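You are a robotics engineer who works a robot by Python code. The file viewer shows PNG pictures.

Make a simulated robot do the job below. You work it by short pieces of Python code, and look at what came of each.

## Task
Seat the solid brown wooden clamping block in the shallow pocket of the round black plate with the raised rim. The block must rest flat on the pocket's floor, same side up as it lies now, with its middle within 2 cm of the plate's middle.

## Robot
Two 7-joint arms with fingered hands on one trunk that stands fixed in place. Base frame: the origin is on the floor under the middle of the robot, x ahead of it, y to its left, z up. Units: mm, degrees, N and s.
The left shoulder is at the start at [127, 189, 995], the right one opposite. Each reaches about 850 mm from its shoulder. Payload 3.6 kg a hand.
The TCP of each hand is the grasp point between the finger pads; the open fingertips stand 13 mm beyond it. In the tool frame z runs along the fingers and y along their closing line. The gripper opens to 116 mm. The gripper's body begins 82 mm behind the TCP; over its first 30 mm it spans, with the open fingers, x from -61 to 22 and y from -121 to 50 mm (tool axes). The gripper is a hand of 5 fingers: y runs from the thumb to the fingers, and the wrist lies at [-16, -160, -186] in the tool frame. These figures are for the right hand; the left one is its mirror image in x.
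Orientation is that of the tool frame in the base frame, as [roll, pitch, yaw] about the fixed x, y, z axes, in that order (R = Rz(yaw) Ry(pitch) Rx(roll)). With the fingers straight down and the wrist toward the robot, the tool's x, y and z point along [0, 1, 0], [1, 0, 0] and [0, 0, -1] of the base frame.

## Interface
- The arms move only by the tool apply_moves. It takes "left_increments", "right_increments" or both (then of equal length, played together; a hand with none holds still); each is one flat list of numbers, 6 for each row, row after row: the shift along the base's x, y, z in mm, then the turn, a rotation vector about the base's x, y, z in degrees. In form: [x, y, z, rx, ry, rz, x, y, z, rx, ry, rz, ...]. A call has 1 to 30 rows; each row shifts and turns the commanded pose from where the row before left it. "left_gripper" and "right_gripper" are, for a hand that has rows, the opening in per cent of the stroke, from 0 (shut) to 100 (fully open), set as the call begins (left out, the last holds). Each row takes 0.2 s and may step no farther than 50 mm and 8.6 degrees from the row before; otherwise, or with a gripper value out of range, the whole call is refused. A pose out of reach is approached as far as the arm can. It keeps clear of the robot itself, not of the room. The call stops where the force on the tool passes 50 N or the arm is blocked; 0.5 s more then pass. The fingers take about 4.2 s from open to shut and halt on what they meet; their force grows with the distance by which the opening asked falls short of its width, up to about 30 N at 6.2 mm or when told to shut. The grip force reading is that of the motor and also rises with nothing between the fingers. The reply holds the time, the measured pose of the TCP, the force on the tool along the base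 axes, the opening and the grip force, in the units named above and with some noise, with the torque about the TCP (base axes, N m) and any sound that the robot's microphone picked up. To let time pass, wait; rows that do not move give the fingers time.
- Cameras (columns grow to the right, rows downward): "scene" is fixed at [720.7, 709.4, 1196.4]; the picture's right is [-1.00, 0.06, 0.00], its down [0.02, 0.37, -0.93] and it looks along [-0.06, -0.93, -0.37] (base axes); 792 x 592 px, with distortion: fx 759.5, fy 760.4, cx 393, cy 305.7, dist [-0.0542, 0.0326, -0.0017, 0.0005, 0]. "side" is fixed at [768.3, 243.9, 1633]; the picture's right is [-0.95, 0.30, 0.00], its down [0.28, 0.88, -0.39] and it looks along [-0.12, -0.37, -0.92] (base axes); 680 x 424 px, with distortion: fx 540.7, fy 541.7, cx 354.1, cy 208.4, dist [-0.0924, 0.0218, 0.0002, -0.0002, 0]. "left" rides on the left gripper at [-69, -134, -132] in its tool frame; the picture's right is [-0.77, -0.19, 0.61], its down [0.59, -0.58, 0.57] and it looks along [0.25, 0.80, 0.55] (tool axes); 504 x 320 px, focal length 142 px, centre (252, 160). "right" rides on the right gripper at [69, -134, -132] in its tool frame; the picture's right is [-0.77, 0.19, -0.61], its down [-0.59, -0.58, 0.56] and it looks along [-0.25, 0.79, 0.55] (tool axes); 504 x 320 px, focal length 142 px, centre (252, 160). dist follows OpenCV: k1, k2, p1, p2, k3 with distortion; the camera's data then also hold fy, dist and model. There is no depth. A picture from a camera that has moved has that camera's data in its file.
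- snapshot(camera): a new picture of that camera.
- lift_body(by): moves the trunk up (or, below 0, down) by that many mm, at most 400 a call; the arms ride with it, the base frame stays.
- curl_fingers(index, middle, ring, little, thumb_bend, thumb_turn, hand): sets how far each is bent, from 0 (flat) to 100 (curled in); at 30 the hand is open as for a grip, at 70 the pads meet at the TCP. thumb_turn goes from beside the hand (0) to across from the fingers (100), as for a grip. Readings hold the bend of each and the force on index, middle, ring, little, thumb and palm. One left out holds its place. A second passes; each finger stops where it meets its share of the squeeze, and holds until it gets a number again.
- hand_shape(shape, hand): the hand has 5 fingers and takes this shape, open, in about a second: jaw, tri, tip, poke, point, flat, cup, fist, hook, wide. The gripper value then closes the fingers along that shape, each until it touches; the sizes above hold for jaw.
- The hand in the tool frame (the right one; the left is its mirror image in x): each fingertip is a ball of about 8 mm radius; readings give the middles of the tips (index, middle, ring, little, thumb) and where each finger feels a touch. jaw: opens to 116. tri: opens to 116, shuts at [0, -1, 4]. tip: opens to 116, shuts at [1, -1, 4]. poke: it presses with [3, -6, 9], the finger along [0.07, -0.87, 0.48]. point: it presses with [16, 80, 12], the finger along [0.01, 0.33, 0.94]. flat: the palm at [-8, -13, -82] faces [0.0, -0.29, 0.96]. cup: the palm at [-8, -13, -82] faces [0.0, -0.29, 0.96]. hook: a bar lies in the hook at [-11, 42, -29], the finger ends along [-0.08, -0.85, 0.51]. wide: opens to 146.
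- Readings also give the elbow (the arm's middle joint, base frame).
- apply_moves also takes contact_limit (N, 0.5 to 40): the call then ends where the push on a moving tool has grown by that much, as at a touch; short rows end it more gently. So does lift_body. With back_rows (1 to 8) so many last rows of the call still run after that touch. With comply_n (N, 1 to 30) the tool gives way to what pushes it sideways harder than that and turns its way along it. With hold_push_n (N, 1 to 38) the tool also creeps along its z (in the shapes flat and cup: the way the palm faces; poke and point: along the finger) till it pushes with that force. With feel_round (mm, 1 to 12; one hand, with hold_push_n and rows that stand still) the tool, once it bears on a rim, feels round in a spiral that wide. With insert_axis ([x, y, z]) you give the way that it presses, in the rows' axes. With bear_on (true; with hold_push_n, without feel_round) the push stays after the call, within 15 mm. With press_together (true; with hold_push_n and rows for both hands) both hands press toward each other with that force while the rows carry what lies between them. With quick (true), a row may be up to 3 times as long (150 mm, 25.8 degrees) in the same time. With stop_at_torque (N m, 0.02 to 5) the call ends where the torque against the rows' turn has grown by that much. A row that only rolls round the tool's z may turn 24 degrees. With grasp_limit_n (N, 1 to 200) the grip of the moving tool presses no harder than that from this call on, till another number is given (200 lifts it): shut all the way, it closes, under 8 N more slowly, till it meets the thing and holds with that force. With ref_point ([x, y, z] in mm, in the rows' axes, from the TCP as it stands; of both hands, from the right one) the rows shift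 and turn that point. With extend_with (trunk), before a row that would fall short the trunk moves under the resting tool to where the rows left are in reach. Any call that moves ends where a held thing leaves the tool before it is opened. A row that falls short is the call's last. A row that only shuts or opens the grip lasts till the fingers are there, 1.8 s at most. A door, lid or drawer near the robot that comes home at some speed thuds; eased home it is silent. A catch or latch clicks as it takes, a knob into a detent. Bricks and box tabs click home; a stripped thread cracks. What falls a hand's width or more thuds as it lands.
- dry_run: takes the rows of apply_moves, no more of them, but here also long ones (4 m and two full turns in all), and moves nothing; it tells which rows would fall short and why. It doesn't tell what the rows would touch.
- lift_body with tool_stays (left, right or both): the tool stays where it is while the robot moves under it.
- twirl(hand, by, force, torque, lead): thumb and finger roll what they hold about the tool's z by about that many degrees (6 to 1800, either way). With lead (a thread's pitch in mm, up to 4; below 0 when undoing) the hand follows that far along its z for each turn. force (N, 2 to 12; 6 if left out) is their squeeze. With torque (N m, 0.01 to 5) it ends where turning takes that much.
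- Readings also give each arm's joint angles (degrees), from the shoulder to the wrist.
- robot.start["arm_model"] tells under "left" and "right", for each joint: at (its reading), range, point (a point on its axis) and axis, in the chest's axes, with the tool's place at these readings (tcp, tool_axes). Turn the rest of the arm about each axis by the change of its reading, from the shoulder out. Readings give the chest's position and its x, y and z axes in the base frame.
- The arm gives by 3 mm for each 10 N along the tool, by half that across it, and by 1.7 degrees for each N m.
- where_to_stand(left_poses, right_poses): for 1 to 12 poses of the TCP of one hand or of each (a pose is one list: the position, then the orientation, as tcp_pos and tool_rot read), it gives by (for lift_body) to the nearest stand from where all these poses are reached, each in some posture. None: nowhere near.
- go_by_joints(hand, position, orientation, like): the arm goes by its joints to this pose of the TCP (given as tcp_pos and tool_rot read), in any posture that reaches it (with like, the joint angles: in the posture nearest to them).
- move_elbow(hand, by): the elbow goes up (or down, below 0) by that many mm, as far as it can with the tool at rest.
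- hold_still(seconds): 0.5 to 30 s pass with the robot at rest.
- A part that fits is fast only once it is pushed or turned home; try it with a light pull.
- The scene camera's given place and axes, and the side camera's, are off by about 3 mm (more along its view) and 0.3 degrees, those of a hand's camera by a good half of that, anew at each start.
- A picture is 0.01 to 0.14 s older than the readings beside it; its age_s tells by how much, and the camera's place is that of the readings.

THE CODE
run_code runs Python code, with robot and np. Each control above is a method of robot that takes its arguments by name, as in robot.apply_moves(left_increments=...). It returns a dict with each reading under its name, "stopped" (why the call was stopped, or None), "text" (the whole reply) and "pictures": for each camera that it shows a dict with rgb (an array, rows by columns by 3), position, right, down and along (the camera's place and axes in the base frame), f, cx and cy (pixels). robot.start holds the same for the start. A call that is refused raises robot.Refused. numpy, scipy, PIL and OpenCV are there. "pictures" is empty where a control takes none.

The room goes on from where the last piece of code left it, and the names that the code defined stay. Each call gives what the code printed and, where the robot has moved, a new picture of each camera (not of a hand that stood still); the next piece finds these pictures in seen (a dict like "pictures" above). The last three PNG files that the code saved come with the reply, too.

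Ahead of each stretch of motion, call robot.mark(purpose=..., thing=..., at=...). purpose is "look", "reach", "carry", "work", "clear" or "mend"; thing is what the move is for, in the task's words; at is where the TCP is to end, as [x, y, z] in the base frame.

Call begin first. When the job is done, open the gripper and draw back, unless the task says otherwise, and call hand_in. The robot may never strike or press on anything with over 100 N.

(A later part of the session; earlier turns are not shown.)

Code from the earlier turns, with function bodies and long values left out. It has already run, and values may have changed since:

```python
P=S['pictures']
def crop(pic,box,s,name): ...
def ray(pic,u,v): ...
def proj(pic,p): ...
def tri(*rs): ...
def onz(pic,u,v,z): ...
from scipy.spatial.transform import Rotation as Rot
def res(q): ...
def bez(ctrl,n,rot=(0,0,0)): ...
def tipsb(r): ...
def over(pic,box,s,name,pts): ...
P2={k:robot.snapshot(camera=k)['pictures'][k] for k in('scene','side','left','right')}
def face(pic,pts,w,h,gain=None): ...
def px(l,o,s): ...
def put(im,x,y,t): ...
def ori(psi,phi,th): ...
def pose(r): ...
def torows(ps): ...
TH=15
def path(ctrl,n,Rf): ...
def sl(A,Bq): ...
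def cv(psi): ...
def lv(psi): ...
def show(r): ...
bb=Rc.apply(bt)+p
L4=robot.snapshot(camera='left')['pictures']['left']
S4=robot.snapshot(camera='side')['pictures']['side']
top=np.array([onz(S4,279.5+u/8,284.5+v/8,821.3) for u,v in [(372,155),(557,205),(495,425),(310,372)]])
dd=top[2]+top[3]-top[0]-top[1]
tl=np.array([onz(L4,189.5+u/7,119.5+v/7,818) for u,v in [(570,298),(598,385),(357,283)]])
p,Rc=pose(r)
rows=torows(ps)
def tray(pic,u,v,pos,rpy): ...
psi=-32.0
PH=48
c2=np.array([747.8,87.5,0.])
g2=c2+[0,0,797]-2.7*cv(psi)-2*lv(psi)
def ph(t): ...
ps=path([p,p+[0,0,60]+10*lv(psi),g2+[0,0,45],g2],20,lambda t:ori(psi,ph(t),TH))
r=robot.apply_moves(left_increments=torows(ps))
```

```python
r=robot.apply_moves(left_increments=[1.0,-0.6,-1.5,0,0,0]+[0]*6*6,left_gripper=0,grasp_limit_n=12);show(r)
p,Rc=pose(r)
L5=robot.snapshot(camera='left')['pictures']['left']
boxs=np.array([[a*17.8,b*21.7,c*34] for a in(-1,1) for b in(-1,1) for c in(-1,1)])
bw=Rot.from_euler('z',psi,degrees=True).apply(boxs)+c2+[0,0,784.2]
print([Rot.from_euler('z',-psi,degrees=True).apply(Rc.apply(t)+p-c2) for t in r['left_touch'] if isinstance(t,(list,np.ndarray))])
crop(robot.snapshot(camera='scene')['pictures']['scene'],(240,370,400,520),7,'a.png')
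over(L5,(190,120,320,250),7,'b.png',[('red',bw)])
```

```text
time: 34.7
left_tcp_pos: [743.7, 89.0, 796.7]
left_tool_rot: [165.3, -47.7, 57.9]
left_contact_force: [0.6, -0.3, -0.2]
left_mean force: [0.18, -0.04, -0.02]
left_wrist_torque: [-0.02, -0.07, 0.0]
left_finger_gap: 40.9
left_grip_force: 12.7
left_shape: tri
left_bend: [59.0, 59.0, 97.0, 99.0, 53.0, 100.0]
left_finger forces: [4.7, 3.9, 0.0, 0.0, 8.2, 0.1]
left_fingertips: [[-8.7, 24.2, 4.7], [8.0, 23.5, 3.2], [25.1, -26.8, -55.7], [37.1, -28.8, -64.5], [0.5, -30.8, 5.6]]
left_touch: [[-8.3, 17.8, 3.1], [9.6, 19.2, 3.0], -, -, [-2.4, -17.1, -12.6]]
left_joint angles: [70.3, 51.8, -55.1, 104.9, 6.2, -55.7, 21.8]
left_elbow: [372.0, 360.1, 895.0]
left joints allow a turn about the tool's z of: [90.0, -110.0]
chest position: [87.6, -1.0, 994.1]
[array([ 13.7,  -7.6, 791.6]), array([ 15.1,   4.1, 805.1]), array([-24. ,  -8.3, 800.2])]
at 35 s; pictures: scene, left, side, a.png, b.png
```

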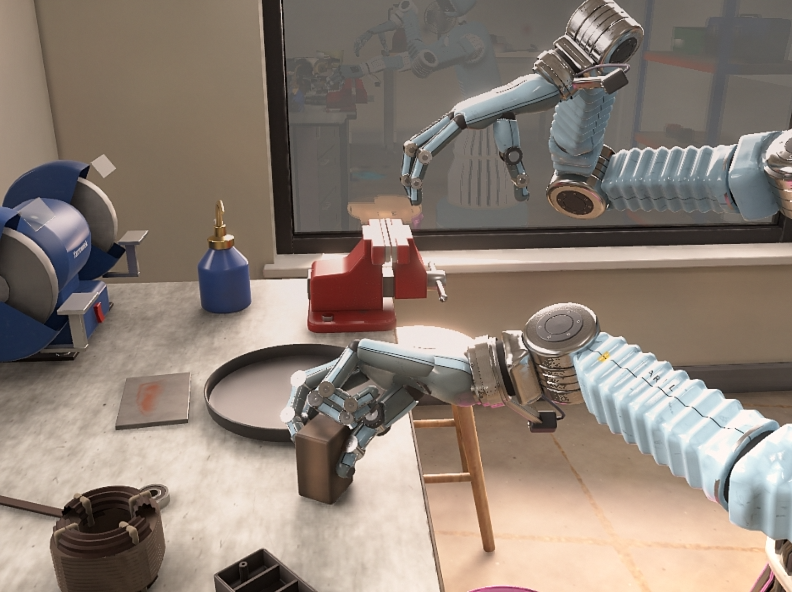

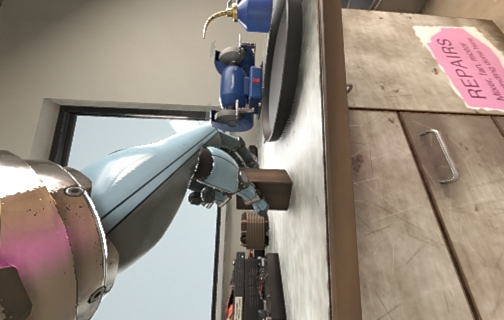

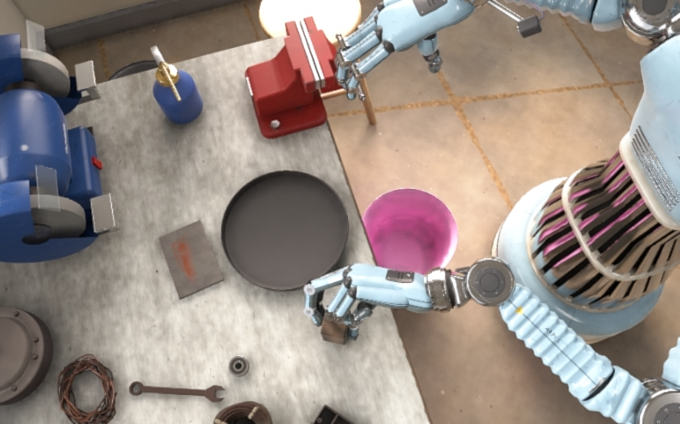

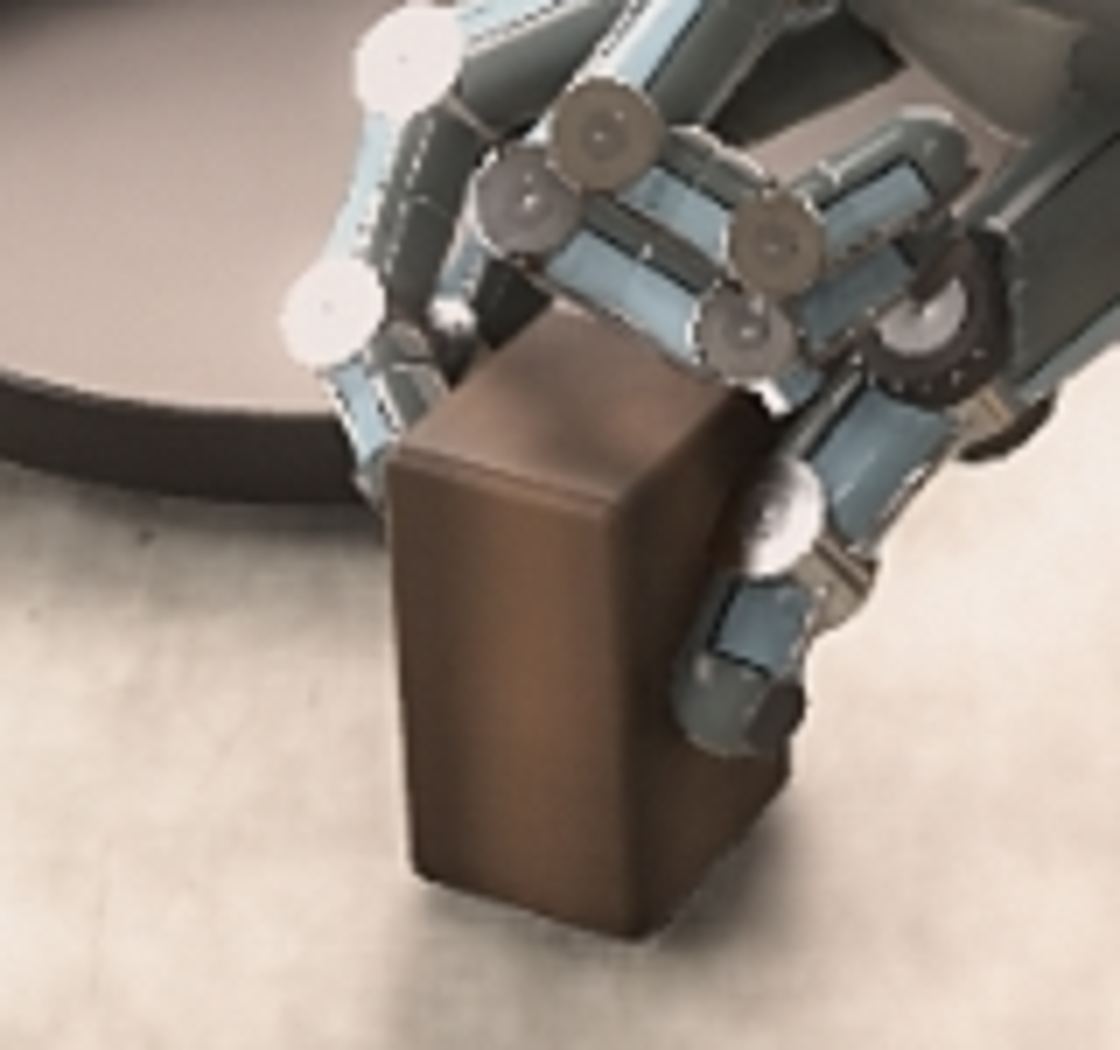

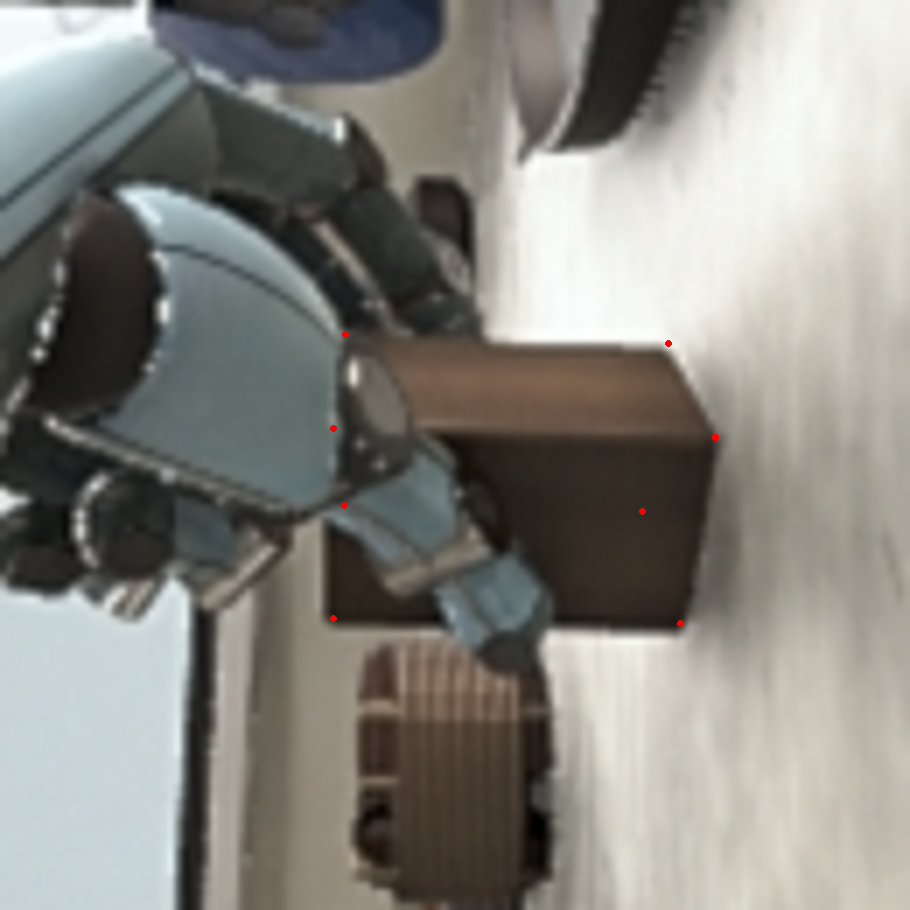

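```python
r=robot.hold_still(seconds=0.5);show(r)
p,Rc=pose(r)
S5=robot.snapshot(camera='scene')['pictures']['scene']
crop(S5,(240,370,400,520),7,'a.png')
an=np.linspace(0,2*np.pi,24,endpoint=False)
PC=np.array([783,-99.,0])
rim=np.c_[108.2*np.cos(an),108.2*np.sin(an),770+0*an]+PC
over(P2['left'],(270,80,504,290),5,'b.png',[('red',rim)])
bw=Rot.from_euler('z',psi+2,degrees=True).apply(boxs)+c2-3*cv(psi)+[0,0,784.2]
over(robot.snapshot(camera='left')['pictures']['left'],(190,120,320,250),7,'c.png',[('red',bw)])
bt=Rc.inv().apply(bw-p)
PS2=-25
Re=ori(PS2,PH-90,TH)
e2=PC-Re.apply(bt).mean(0);e2[2]=789
ps=path([p,p+[0,-5,55],e2+[-8,45,75],e2],22,lambda t:ori(psi+(PS2-psi)*t,PH-90*t,TH));ps[0]=(p,Rc)
for q,R_ in ps:
    k=R_.apply(bt)+q;dr=np.hypot(*(k-PC)[:,:2].T);lf=R_.apply([55,4,-35])+q
    print(q,np.array([k[:,2].min(),dr.min(),dr.max()]),np.array([np.hypot(*(lf-PC)[:2]),lf[2]]))
print(robot.dry_run(left_increments=torows(ps)+[0,0,-15,0,0,0])['text'])
```

```text
time: 35.2
left_tcp_pos: [743.8, 89.0, 796.9]
left_tool_rot: [165.2, -47.8, 57.9]
left_contact_force: [-0.9, 0.7, 0.7]
left_mean force: [0.49, 0.23, -0.34]
left_wrist_torque: [-0.04, -0.07, -0.05]
left_finger_gap: 38.3
left_grip_force: 12.5
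left_shape: tri
left_bend: [59.0, 59.0, 100.0, 100.0, 54.0, 100.0]
left_finger forces: [6.2, 5.7, 0.0, 0.0, 11.7, 0.1]
left_fingertips: [[-10.0, 24.0, 4.8], [9.2, 23.4, 4.1], [26.4, -28.1, -60.7], [37.1, -29.1, -68.6], [0.5, -30.8, 5.6]]
left_touch: [[-9.9, 17.0, 3.2], [8.9, 18.2, 2.9], -, -, [-2.5, -17.3, -12.9]]
left_joint angles: [70.3, 51.8, -55.1, 104.9, 6.1, -55.6, 21.9]
left_elbow: [372.0, 360.1, 895.0]
chest position: [87.6, -1.0, 994.1]
[743.8  89.  796.9] [750.2 163.8 219.9] [203.6 861.1]
[743.8  88.9 797.7] [750.9 163.5 219.9] [203.8 861.8]
[743.8  88.5 800.2] [752.8 162.3 219.9] [204.6 864. ]
[744.   87.6 804.1] [756.  160.1 219.5] [205.5 867.3]
[744.4  85.6 809.2] [760.1 156.3 218.3] [206.1 871.5]
[745.3  82.1 815.1] [764.9 150.6 215.6] [205.7 876. ]
[746.6  76.6 821.3] [770.2 142.7 210.9] [203.8 880.2]
[748.6  68.9 827.5] [775.7 132.1 203.8] [200.1 883.7]
[751.3  58.7 833. ] [780.9 119.1 194.2] [194.1 885.7]
[754.6  46.2 837.5] [785.7 103.9 182. ] [186.  885.9]
[758.4  31.7 840.5] [789.6  86.9 167.6] [175.8 883.9]
[762.5  16.  841.7] [792.3  69.  151.6] [164.2 879.4]
[766.8  -0.3 840.9] [793.7  50.9 134.7] [151.5 872.4]
[770.9 -16.5 838.2] [793.6  33.8 117.7] [138.6 863.3]
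[774.8 -31.8 833.5] [792.   18.8 101.3] [126.1 852.2]
[778.2 -45.6 827.4] [789.2   9.9  86.3] [114.5 839.9]
[781.  -57.5 820.3] [785.4   2.9  73.1] [104.2 827. ]
[783.2 -67.2 812.7] [780.9  13.4  62.1] [ 95.6 814.2]
[784.9 -74.8 805.2] [776.3  22.8  53.3] [ 88.8 802.4]
[786.  -80.4 798.6] [772.1  29.8  46.8] [ 83.6 792.3]
[786.7 -84.1 793.5] [768.7  34.4  42.3] [ 79.9 784.6]
[787.1 -86.3 790.1] [766.5  37.1  39.6] [ 77.8 779.7]
[787.3 -87.  789. ] [765.7  38.   38.8] [ 77.1 778.1]
every row is in reach
left fingertips at the last pose, as now bent (base frame): [[807.0, -105.0, 782.0], [812.0, -92.0, 769.0], [772.0, -22.0, 795.0], [775.0, -9.0, 793.0], [758.0, -85.0, 764.0]]
at 35 s; pictures: scene, side, a.png, b.png, c.png
```

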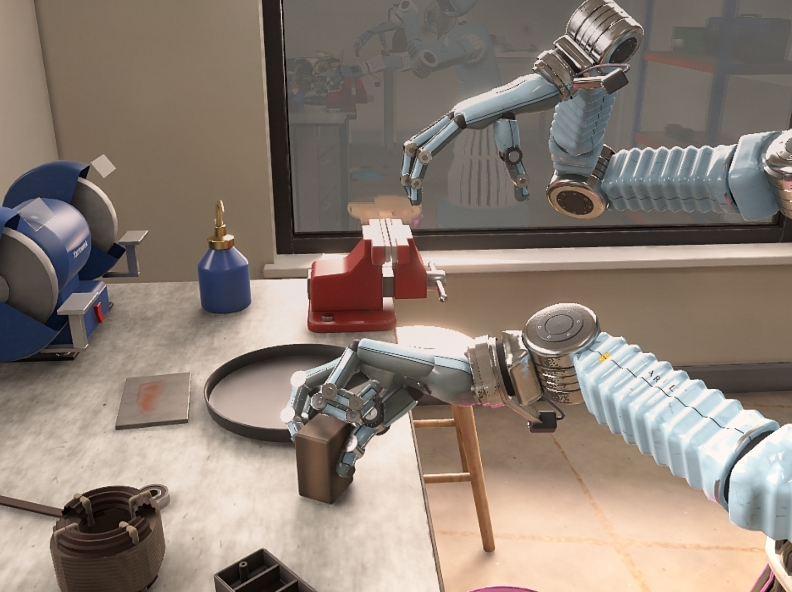

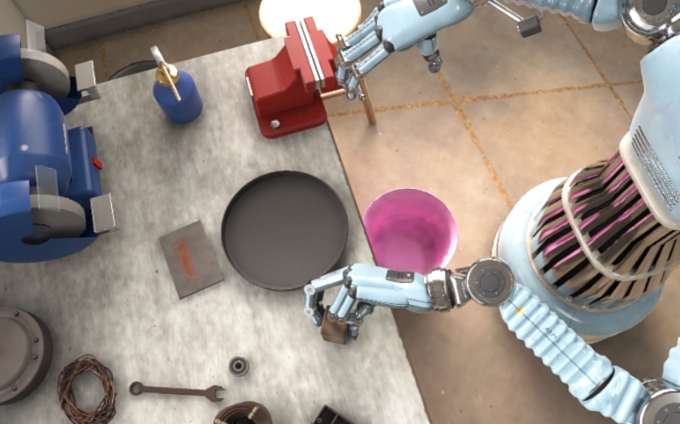

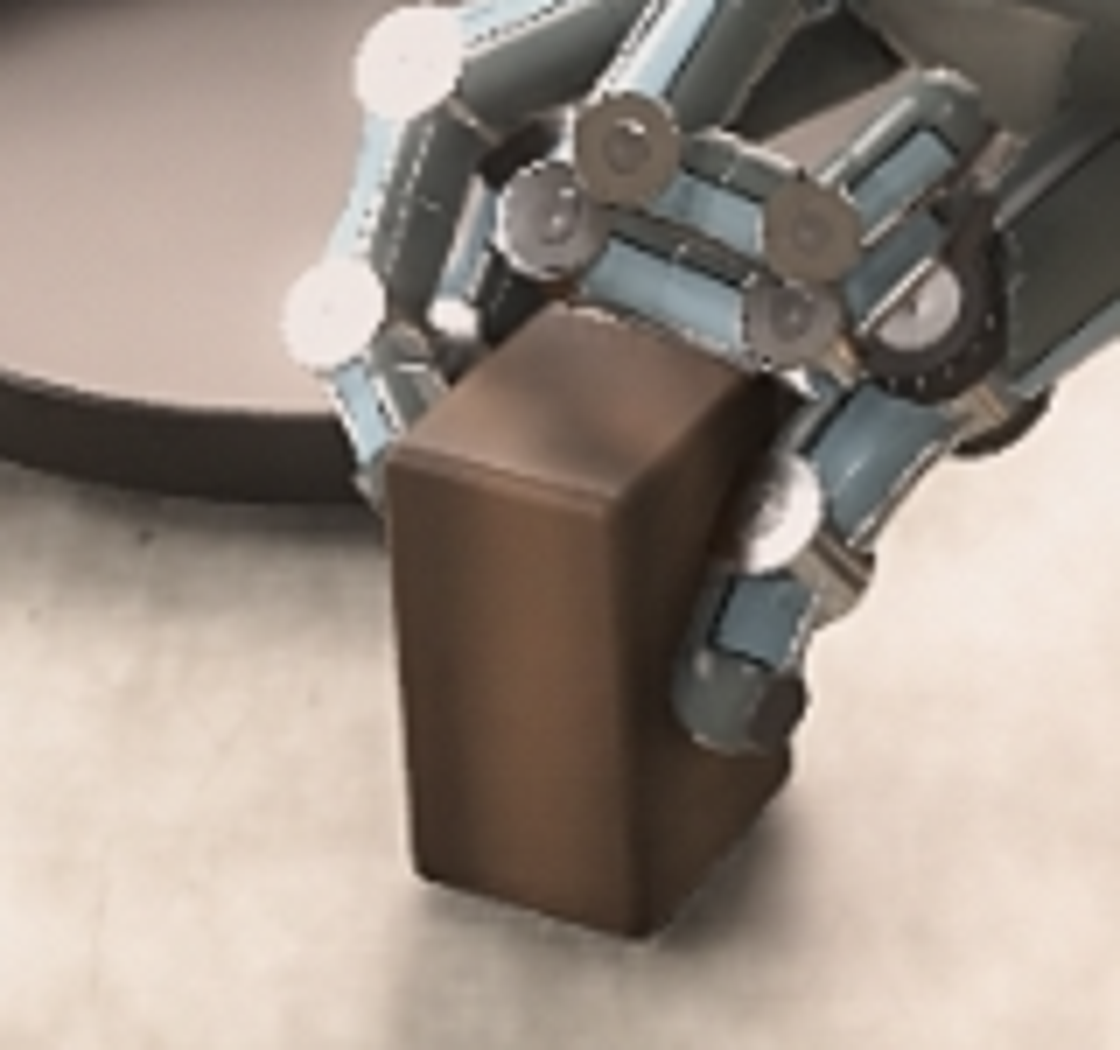

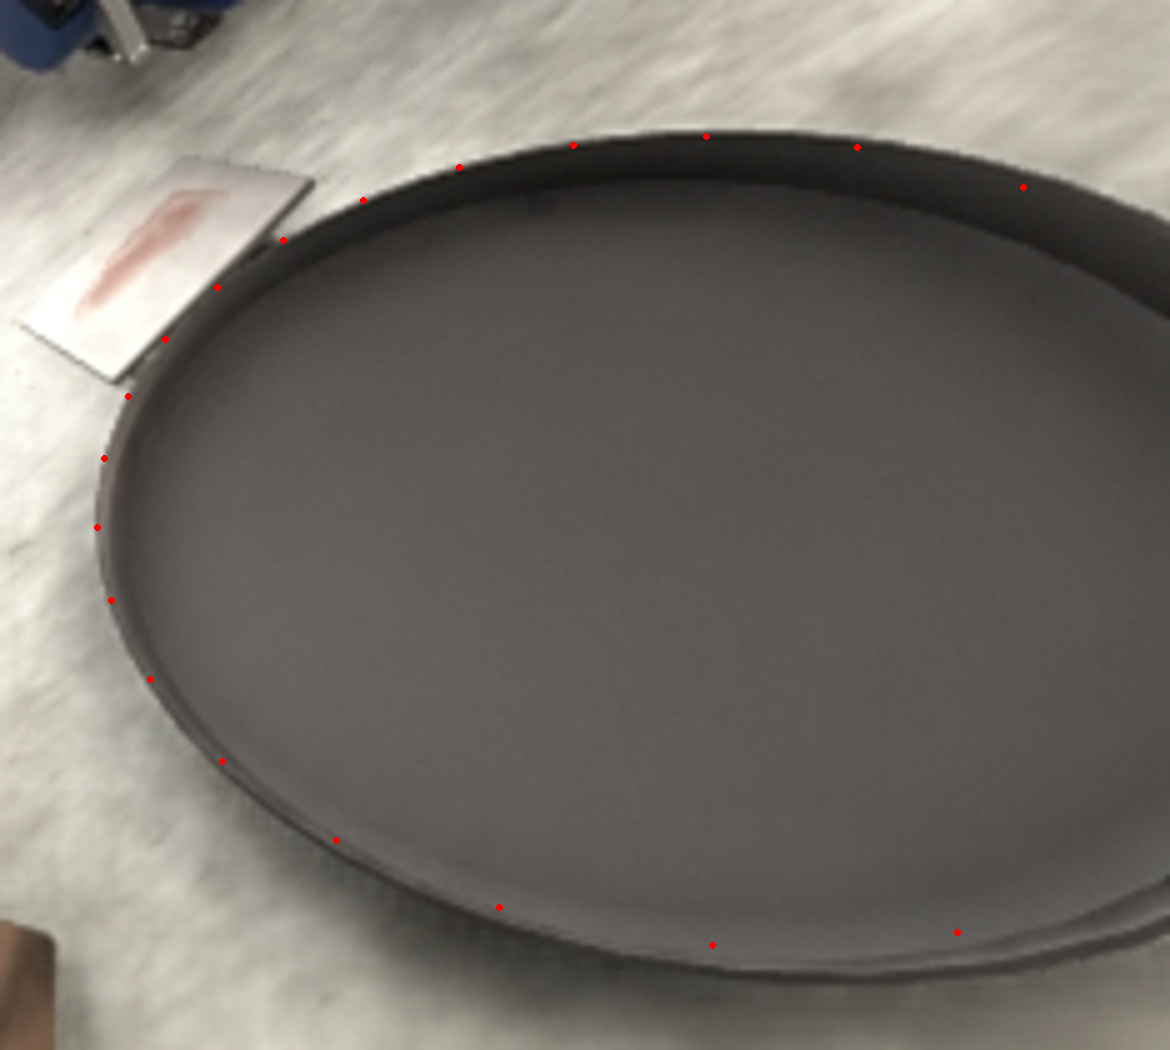

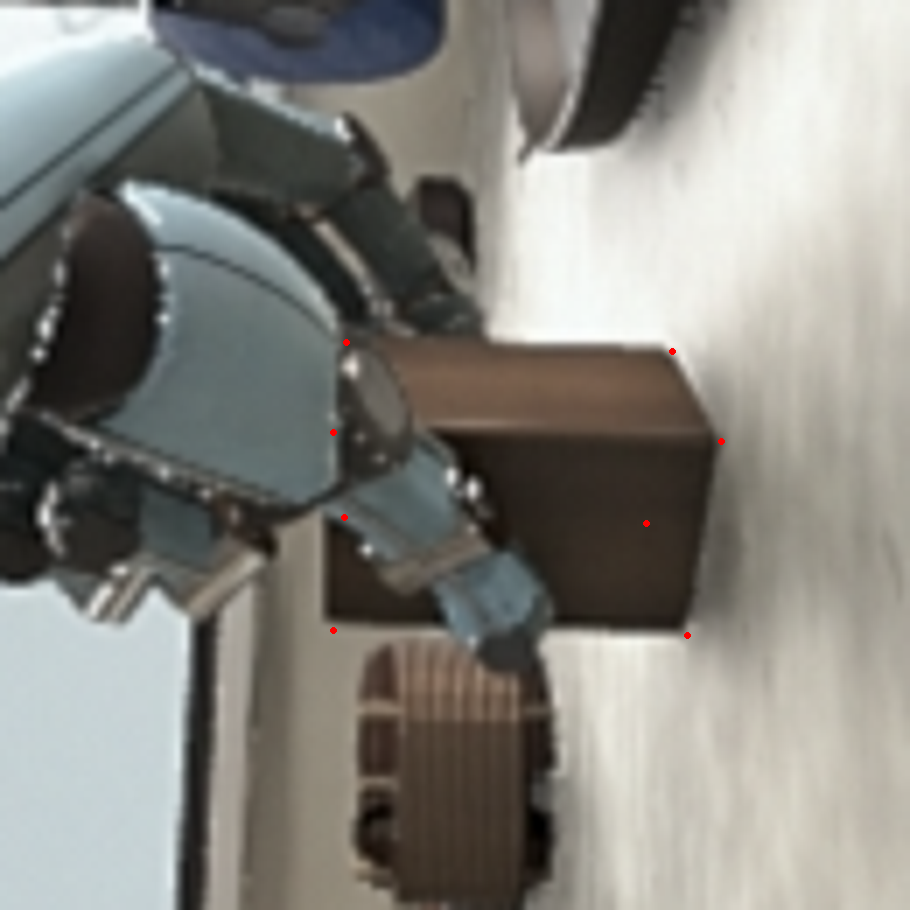

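```python
PC=np.array([782,-100.5,0]);pb=psi+1.5
def Rf(t): return Rot.from_euler('z',pb+(PS2-pb)*t,degrees=True)*Rot.from_euler('x',-90.3*t,degrees=True)*Rot.from_euler('z',-pb,degrees=True)*Rc
e2=PC-Rf(1).apply(bt).mean(0);e2[2]=791
robot.mark(purpose='carry',thing='brown wooden clamping block',at=[float(e2[0]),float(e2[1]),778.])
ps=path([p,p+[0,0,70],e2+[-8,45,75],e2],22,Rf)
r=robot.apply_moves(left_increments=torows(ps));show(r)
p,Rc=pose(r);bb=Rc.apply(bt)+p;print(e2,bb,bb.mean(0))
crop(robot.snapshot(camera='scene')['pictures']['scene'],(190,300,450,460),5,'a.png')
over(robot.snapshot(camera='left')['pictures']['left'],(190,120,320,250),7,'b.png',[('red',bb)])
over(robot.snapshot(camera='side')['pictures']['side'],(210,160,380,310),6,'c.png',[('lime',[[784.5,-101.9,bb[:,2].max()+3]])])
```

```text
time: 40.2
left_tcp_pos: [788.0, -91.6, 790.2]
left_tool_rot: [162.9, 42.7, 63.5]
left_contact_force: [-0.4, -0.1, -2.6]
left_wrist_torque: [0.0, -0.01, 0.01]
left_finger_gap: 38.6
left_grip_force: 12.3
left_shape: tri
left_bend: [59.0, 59.0, 100.0, 100.0, 54.0, 100.0]
left_finger forces: [6.4, 5.2, 0.0, 0.0, 11.9, 0.0]
left_fingertips: [[-8.9, 23.5, 4.8], [9.3, 22.5, 5.6], [26.1, -24.9, -63.9], [37.8, -26.9, -71.7], [-0.6, -30.6, 5.4]]
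left_touch: [[-9.5, 18.4, 2.9], [8.8, 17.6, 3.4], -, -, [-3.0, -17.1, -13.0]]
left_joint angles: [72.4, 27.5, -37.4, 64.1, 66.8, -26.9, 29.6]
left_elbow: [400.0, 246.1, 854.8]
left joints allow a turn about the tool's z of: [0.0, 0.0]
chest position: [86.6, 0.0, 995.0]
[786.3 -88.5 791. ] [[ 753.5 -126.8  811.6]
 [ 782.2  -65.2  811. ]
 [ 753.  -127.1  768.2]
 [ 781.7  -65.4  767.6]
 [ 785.8 -141.9  811.4]
 [ 814.4  -80.2  810.8]
 [ 785.3 -142.1  768. ]
 [ 814.   -80.4  767.4]] [ 783.7 -103.6  789.5]
at 40 s; pictures: scene, left, side, a.png, b.png, c.png
```

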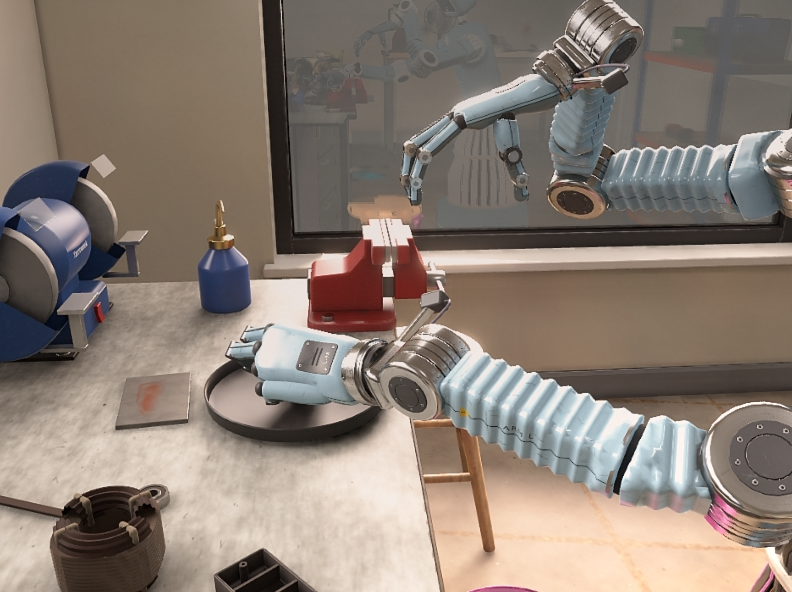

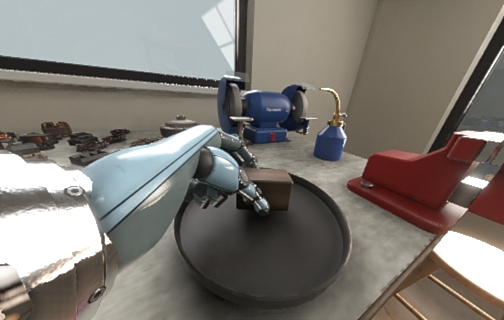

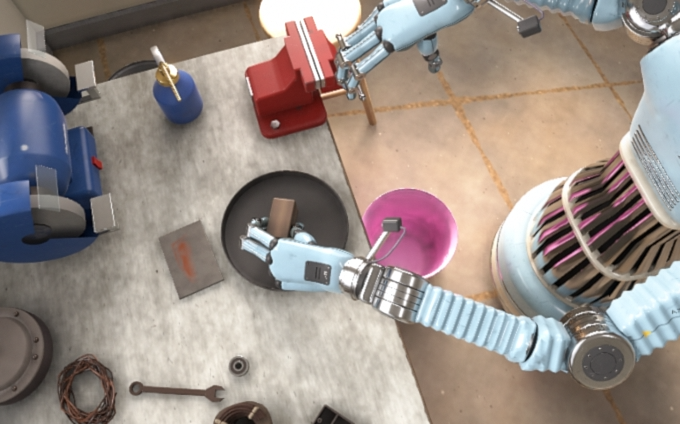

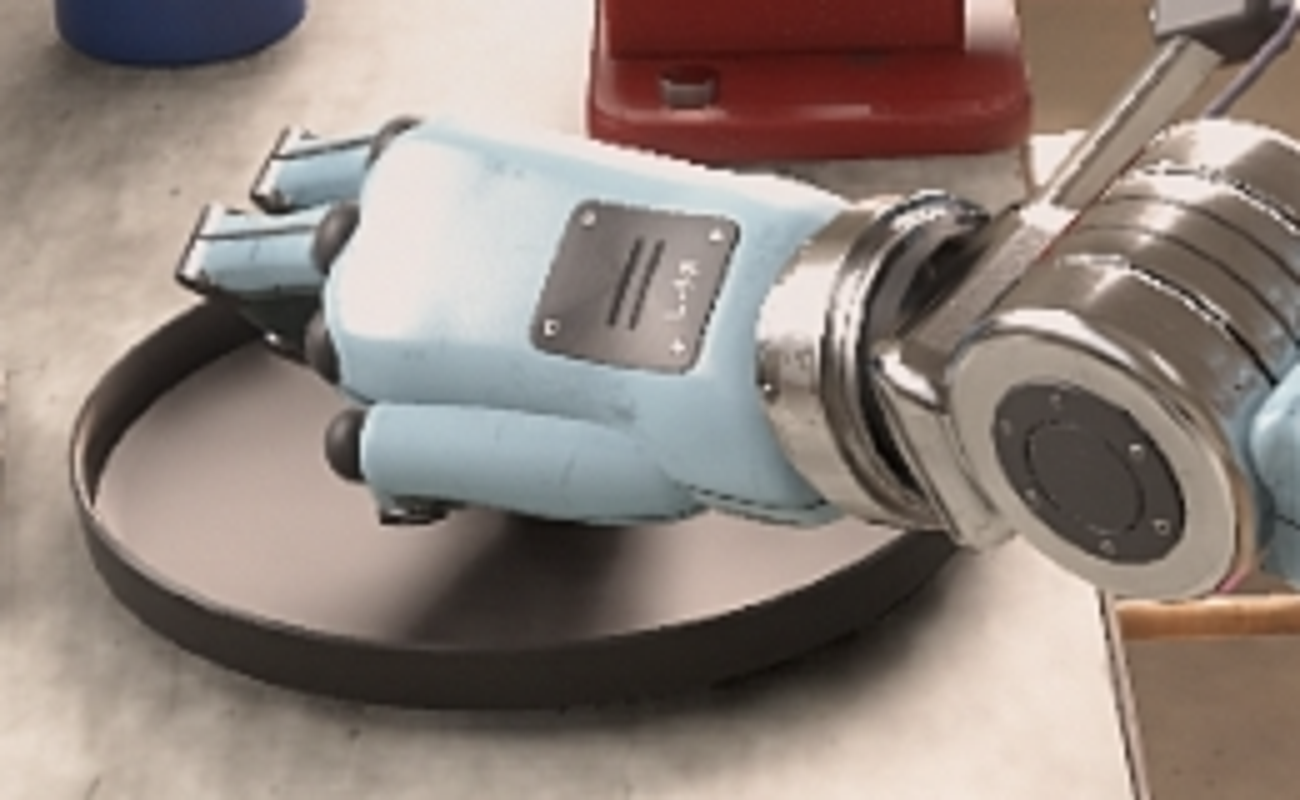

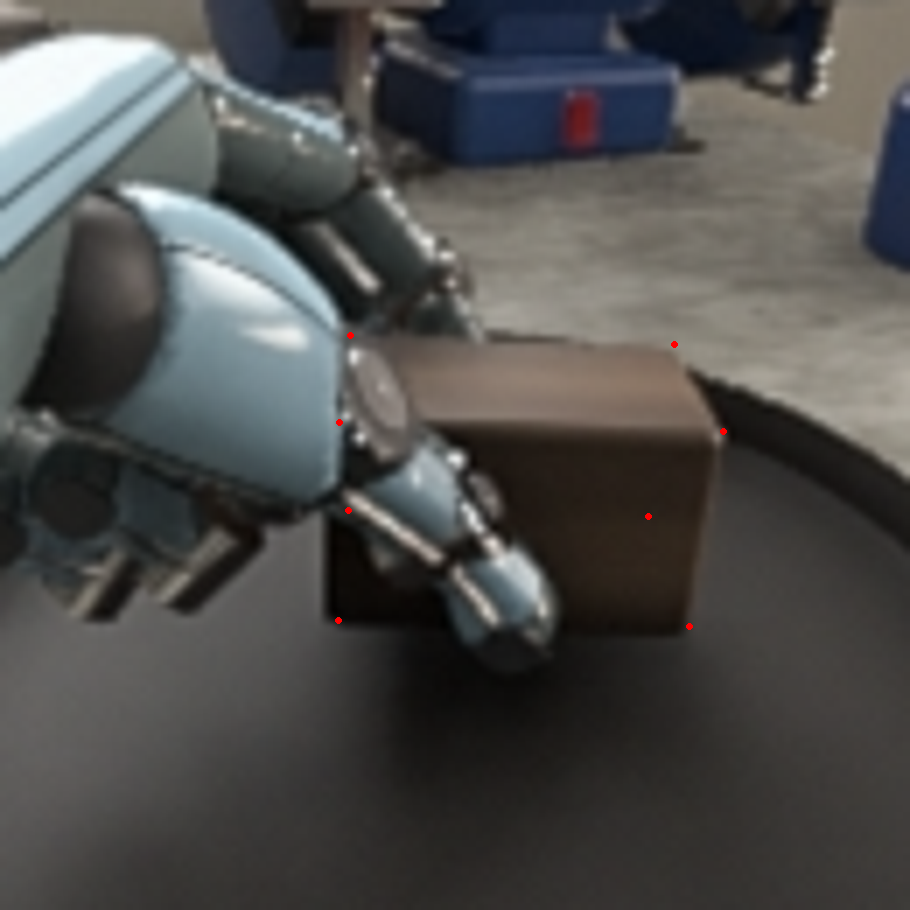

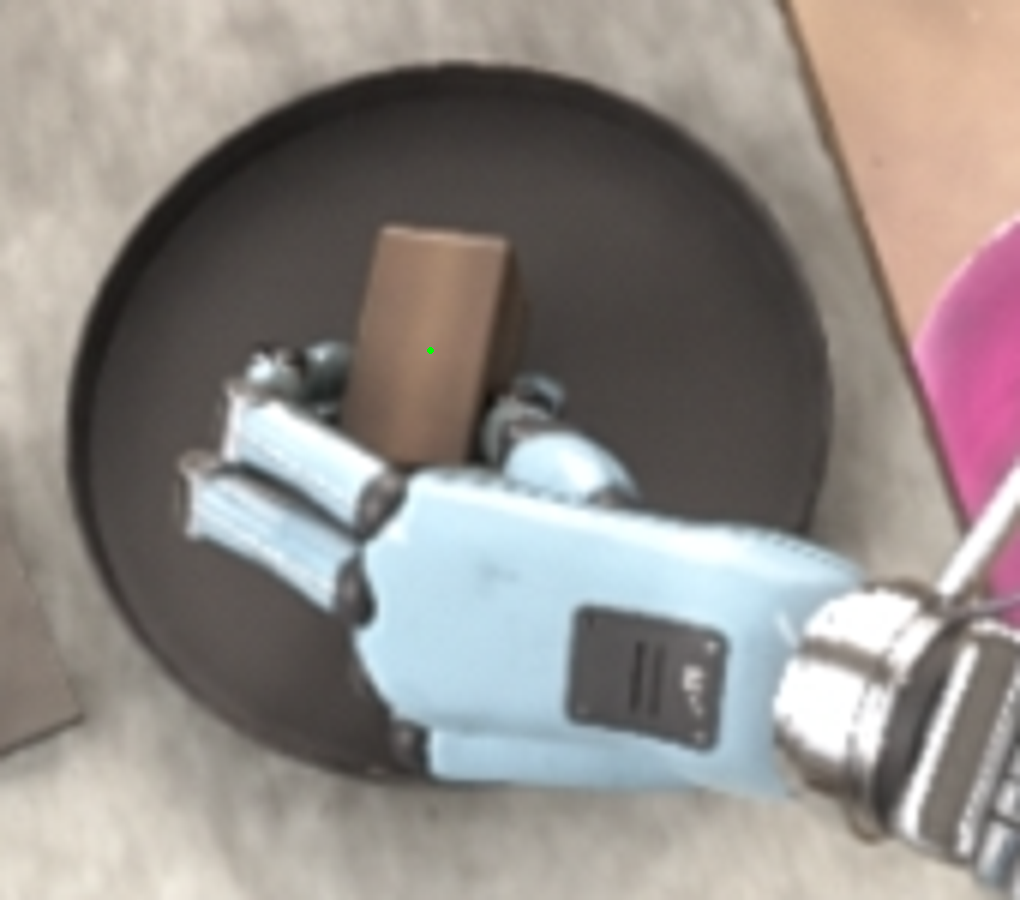

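```python
r=robot.apply_moves(left_increments=[0,0,-4,0,0,0]*2+[0,0,-1.5,0,0,0]*10,contact_limit=3);show(r)
p,Rc=pose(r);bb=Rc.apply(bt)+p;print(bb,tipsb(r))
crop(robot.snapshot(camera='scene')['pictures']['scene'],(190,300,450,460),5,'a.png')
over(robot.snapshot(camera='left')['pictures']['left'],(190,120,320,250),7,'b.png',[('red',bb)])
crop(robot.snapshot(camera='right')['pictures']['right'],(110,70,250,200),7,'c.png')
```

```text
time: 42.2
left_tcp_pos: [787.1, -91.0, 777.8]
left_tool_rot: [162.9, 42.7, 63.5]
left_contact_force: [-0.3, 0.2, -0.9]
left_wrist_torque: [-0.03, -0.03, 0.04]
left_finger_gap: 40.1
left_grip_force: 11.9
left_shape: tri
left_bend: [59.0, 59.0, 100.0, 100.0, 53.0, 100.0]
left_finger forces: [5.5, 5.2, 0.0, 0.0, 11.2, 0.0]
left_fingertips: [[-8.9, 23.5, 4.8], [9.3, 22.5, 5.6], [26.1, -24.9, -63.9], [37.8, -26.9, -71.7], [0.3, -31.0, 4.9]]
left_touch: [[-9.4, 18.1, 3.5], [8.9, 17.7, 2.8], -, -, [-3.3, -17.3, -13.2]]
left_joint angles: [71.6, 26.9, -37.6, 62.9, 68.2, -25.7, 27.3]
left_elbow: [397.9, 244.4, 849.7]
left joints allow a turn about the tool's z of: [0.0, 0.0]
chest position: [86.5, 0.0, 995.0]
stopped in row 8 (left hand): the force on the tool changed by as much as was asked; the commanded pose now lies on the row's line, as far along as the tool got
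[[ 752.6 -126.2  799.2]
 [ 781.3  -64.6  798.6]
 [ 752.1 -126.5  755.8]
 [ 780.8  -64.8  755.2]
 [ 784.9 -141.3  799. ]
 [ 813.5  -79.6  798.4]
 [ 784.4 -141.5  755.6]
 [ 813.1  -79.8  755. ]] [[ 806.2 -106.1  785.5]
 [ 811.3  -94.4  772.4]
 [ 773.8  -22.2  799.6]
 [ 776.    -8.5  796.7]
 [ 757.8  -86.6  767.5]]
at 42 s; pictures: scene, left, side, a.png, b.png, c.png
```

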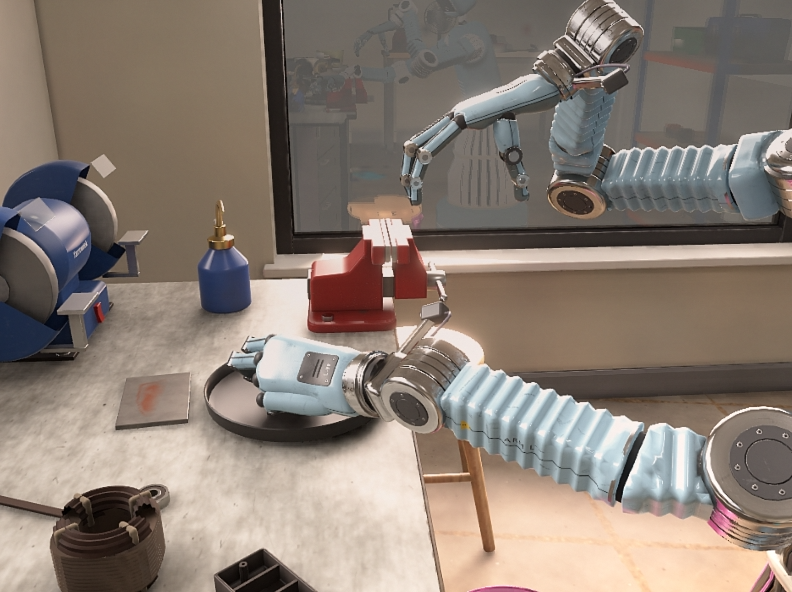

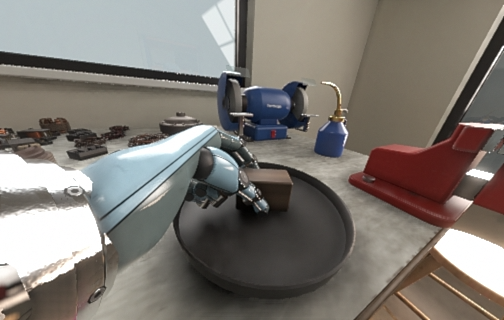

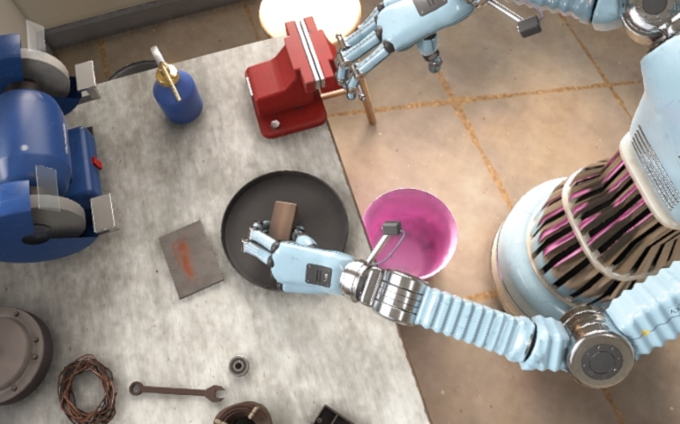

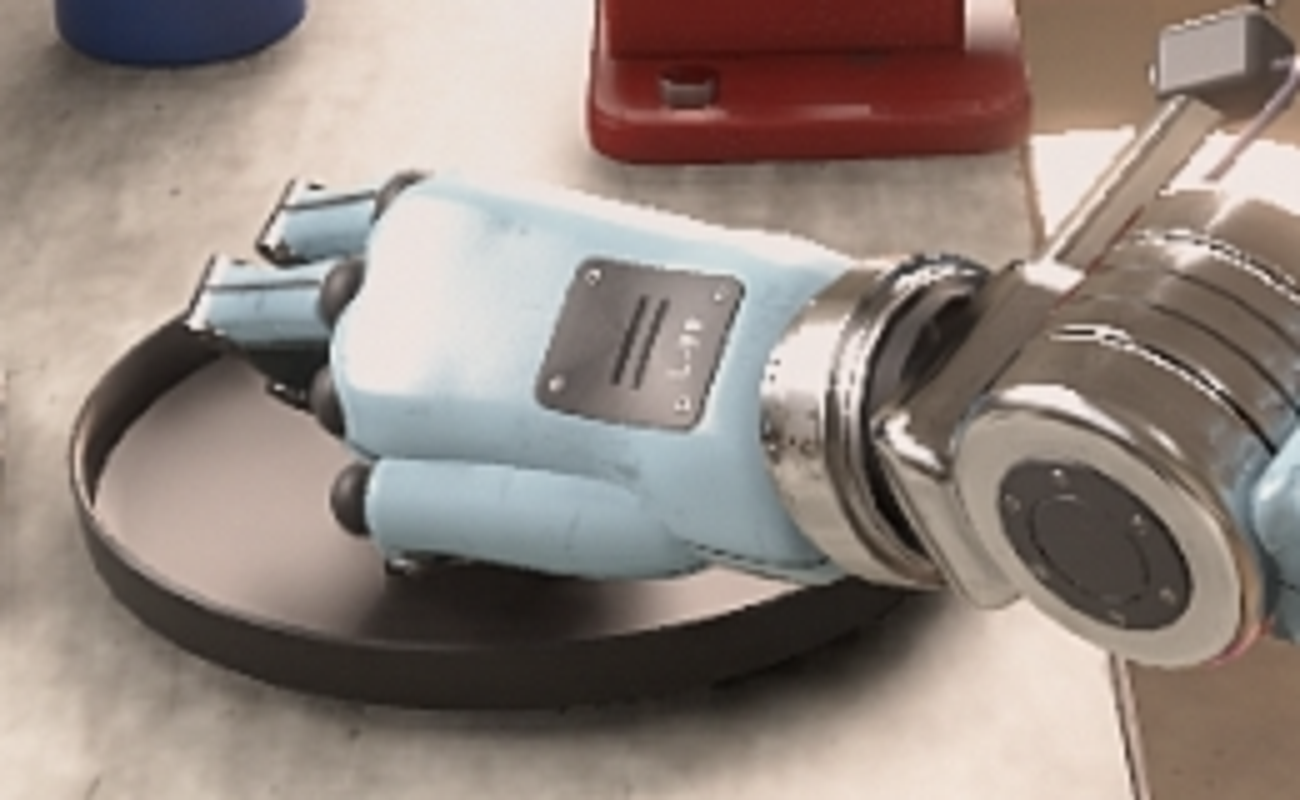

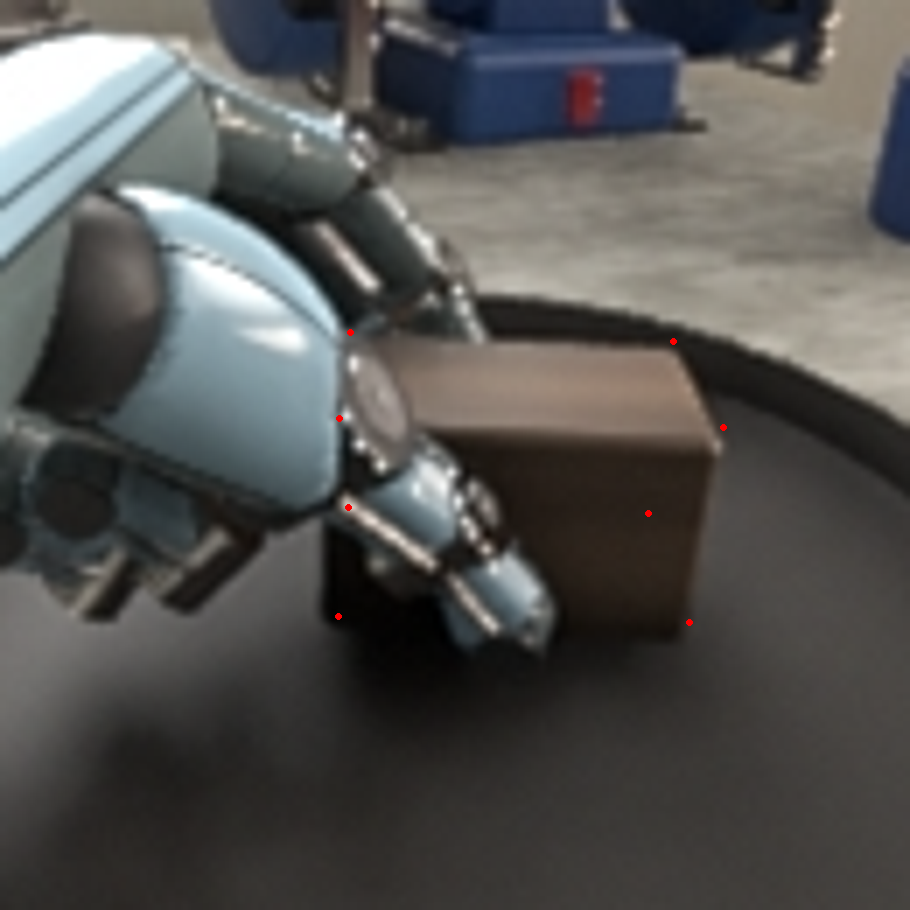

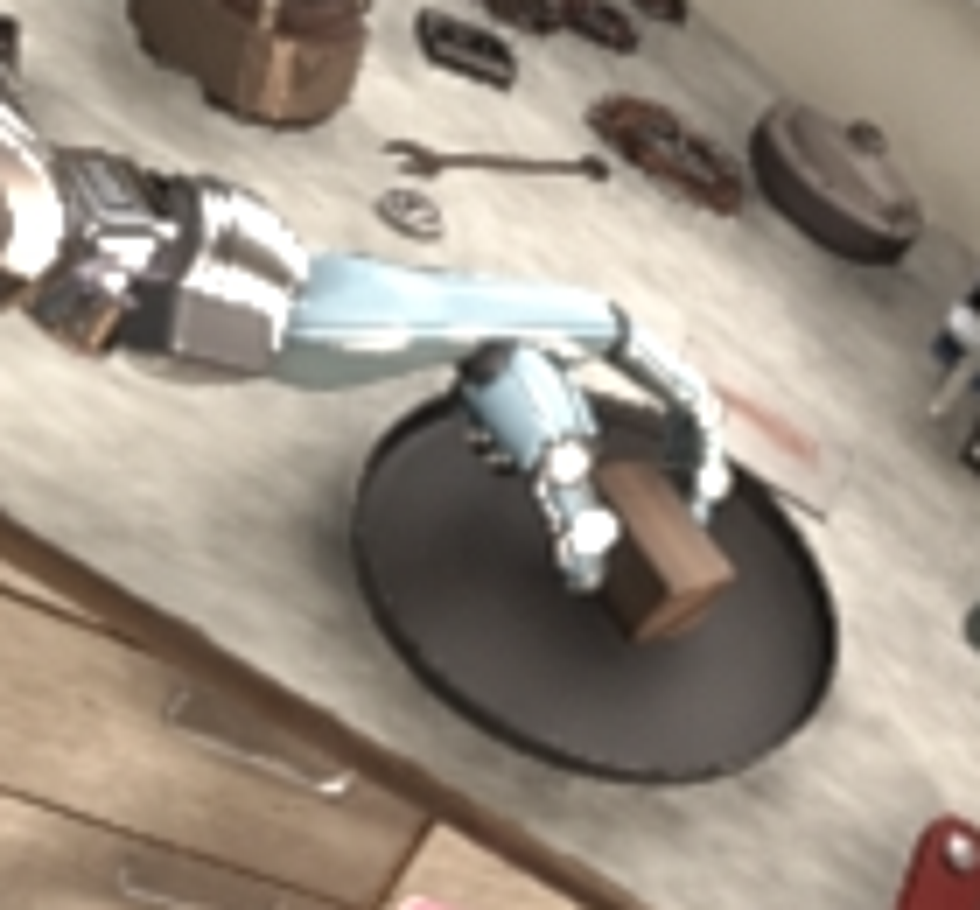

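```python
H=np.array([660,150,930.])
robot.mark(purpose='clear',thing='brown wooden clamping block',at=[float(x) for x in H])
r=robot.apply_moves(left_increments=[0]*6,left_gripper=52);show(r)
if max(r['left_finger forces'])<1 and r['left_finger_gap']>54:
    p,Rc=pose(r)
    f_=sl(Rc,ori(-15,-10,5))
    ps=path([p,p+[0,0,110],p+[0,20,150],H],16,lambda t:f_((t-0.15)/0.85))
    print(np.array([q for q,_ in ps]))
    rows=torows(ps);t=robot.dry_run(left_increments=rows)['text'];print(t)
    if t.startswith('every row'):
        r=robot.apply_moves(left_increments=rows,left_gripper=62);show(r)
```

```text
time: 43.5
left_tcp_pos: [786.0, -90.0, 776.5]
left_tool_rot: [162.8, 42.8, 63.5]
left_contact_force: [-0.3, -0.3, 0.1]
left_mean force: [0.21, 0.24, -0.37]
left_wrist_torque: [0.02, 0.01, 0.0]
left_finger_gap: 59.5
left_grip_force: 0.0
left_shape: tri
left_bend: [49.0, 49.0, 96.0, 97.0, 50.0, 100.0]
left_finger forces: [0.0, 0.0, 0.0, 0.1, 0.1, 0.0]
left_fingertips: [[-9.5, 38.0, 4.4], [9.1, 37.4, 4.0], [24.9, -26.3, -53.6], [36.0, -30.4, -61.6], [-0.5, -38.0, 5.1]]
left_joint angles: [71.5, 27.0, -37.6, 63.1, 68.2, -25.7, 27.3]
left_elbow: [398.0, 246.6, 847.6]
left joints allow a turn about the tool's z of: [0.0, 0.0]
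chest position: [86.5, 0.0, 995.0]
[[786.  -90.  776.5]
 [786.  -90.  779.7]
 [786.  -89.9 788.8]
 [785.9 -89.5 802.8]
 [785.6 -88.1 820.4]
 [784.6 -85.1 839.8]
 [782.3 -79.  859.3]
 [777.8 -68.5 877.5]
 [770.2 -52.5 893.2]
 [759.1 -30.2 905.9]
 [744.4  -1.8 915.3]
 [726.7  31.  921.9]
 [707.6  65.6 926. ]
 [689.2  98.5 928.3]
 [673.8 125.7 929.4]
 [663.6 143.7 929.9]
 [660.  150.  930. ]]
every row is in reach
left fingertips at the last pose, as now bent (base frame): [[696.0, 131.0, 932.0], [700.0, 148.0, 929.0], [639.0, 189.0, 977.0], [639.0, 202.0, 984.0], [624.0, 158.0, 924.0]]
time: 47.2
left_tcp_pos: [660.2, 147.9, 932.6]
left_tool_rot: [175.3, 9.8, 75.0]
left_contact_force: [-0.3, 0.3, -0.9]
left_wrist_torque: [0.01, -0.01, 0.0]
left_finger_gap: 72.1
left_grip_force: 0.0
left_shape: tri
left_bend: [45.0, 46.0, 95.0, 96.0, 45.0, 99.0]
left_finger forces: [0.0, 0.0, 0.0, 0.0, 0.0, 0.0]
left_fingertips: [[-9.1, 43.7, 4.9], [9.6, 42.4, 4.7], [26.5, -25.5, -51.1], [37.1, -28.6, -60.8], [-0.6, -44.8, 5.1]]
left_joint angles: [73.2, 71.4, -28.5, 109.9, 66.9, -67.8, 42.9]
left_elbow: [326.0, 432.9, 980.7]
left joints allow a turn about the tool's z of: [80.0, -120.0]
chest position: [86.8, 0.2, 993.5]
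at 47 s; pictures: scene, left, side
```

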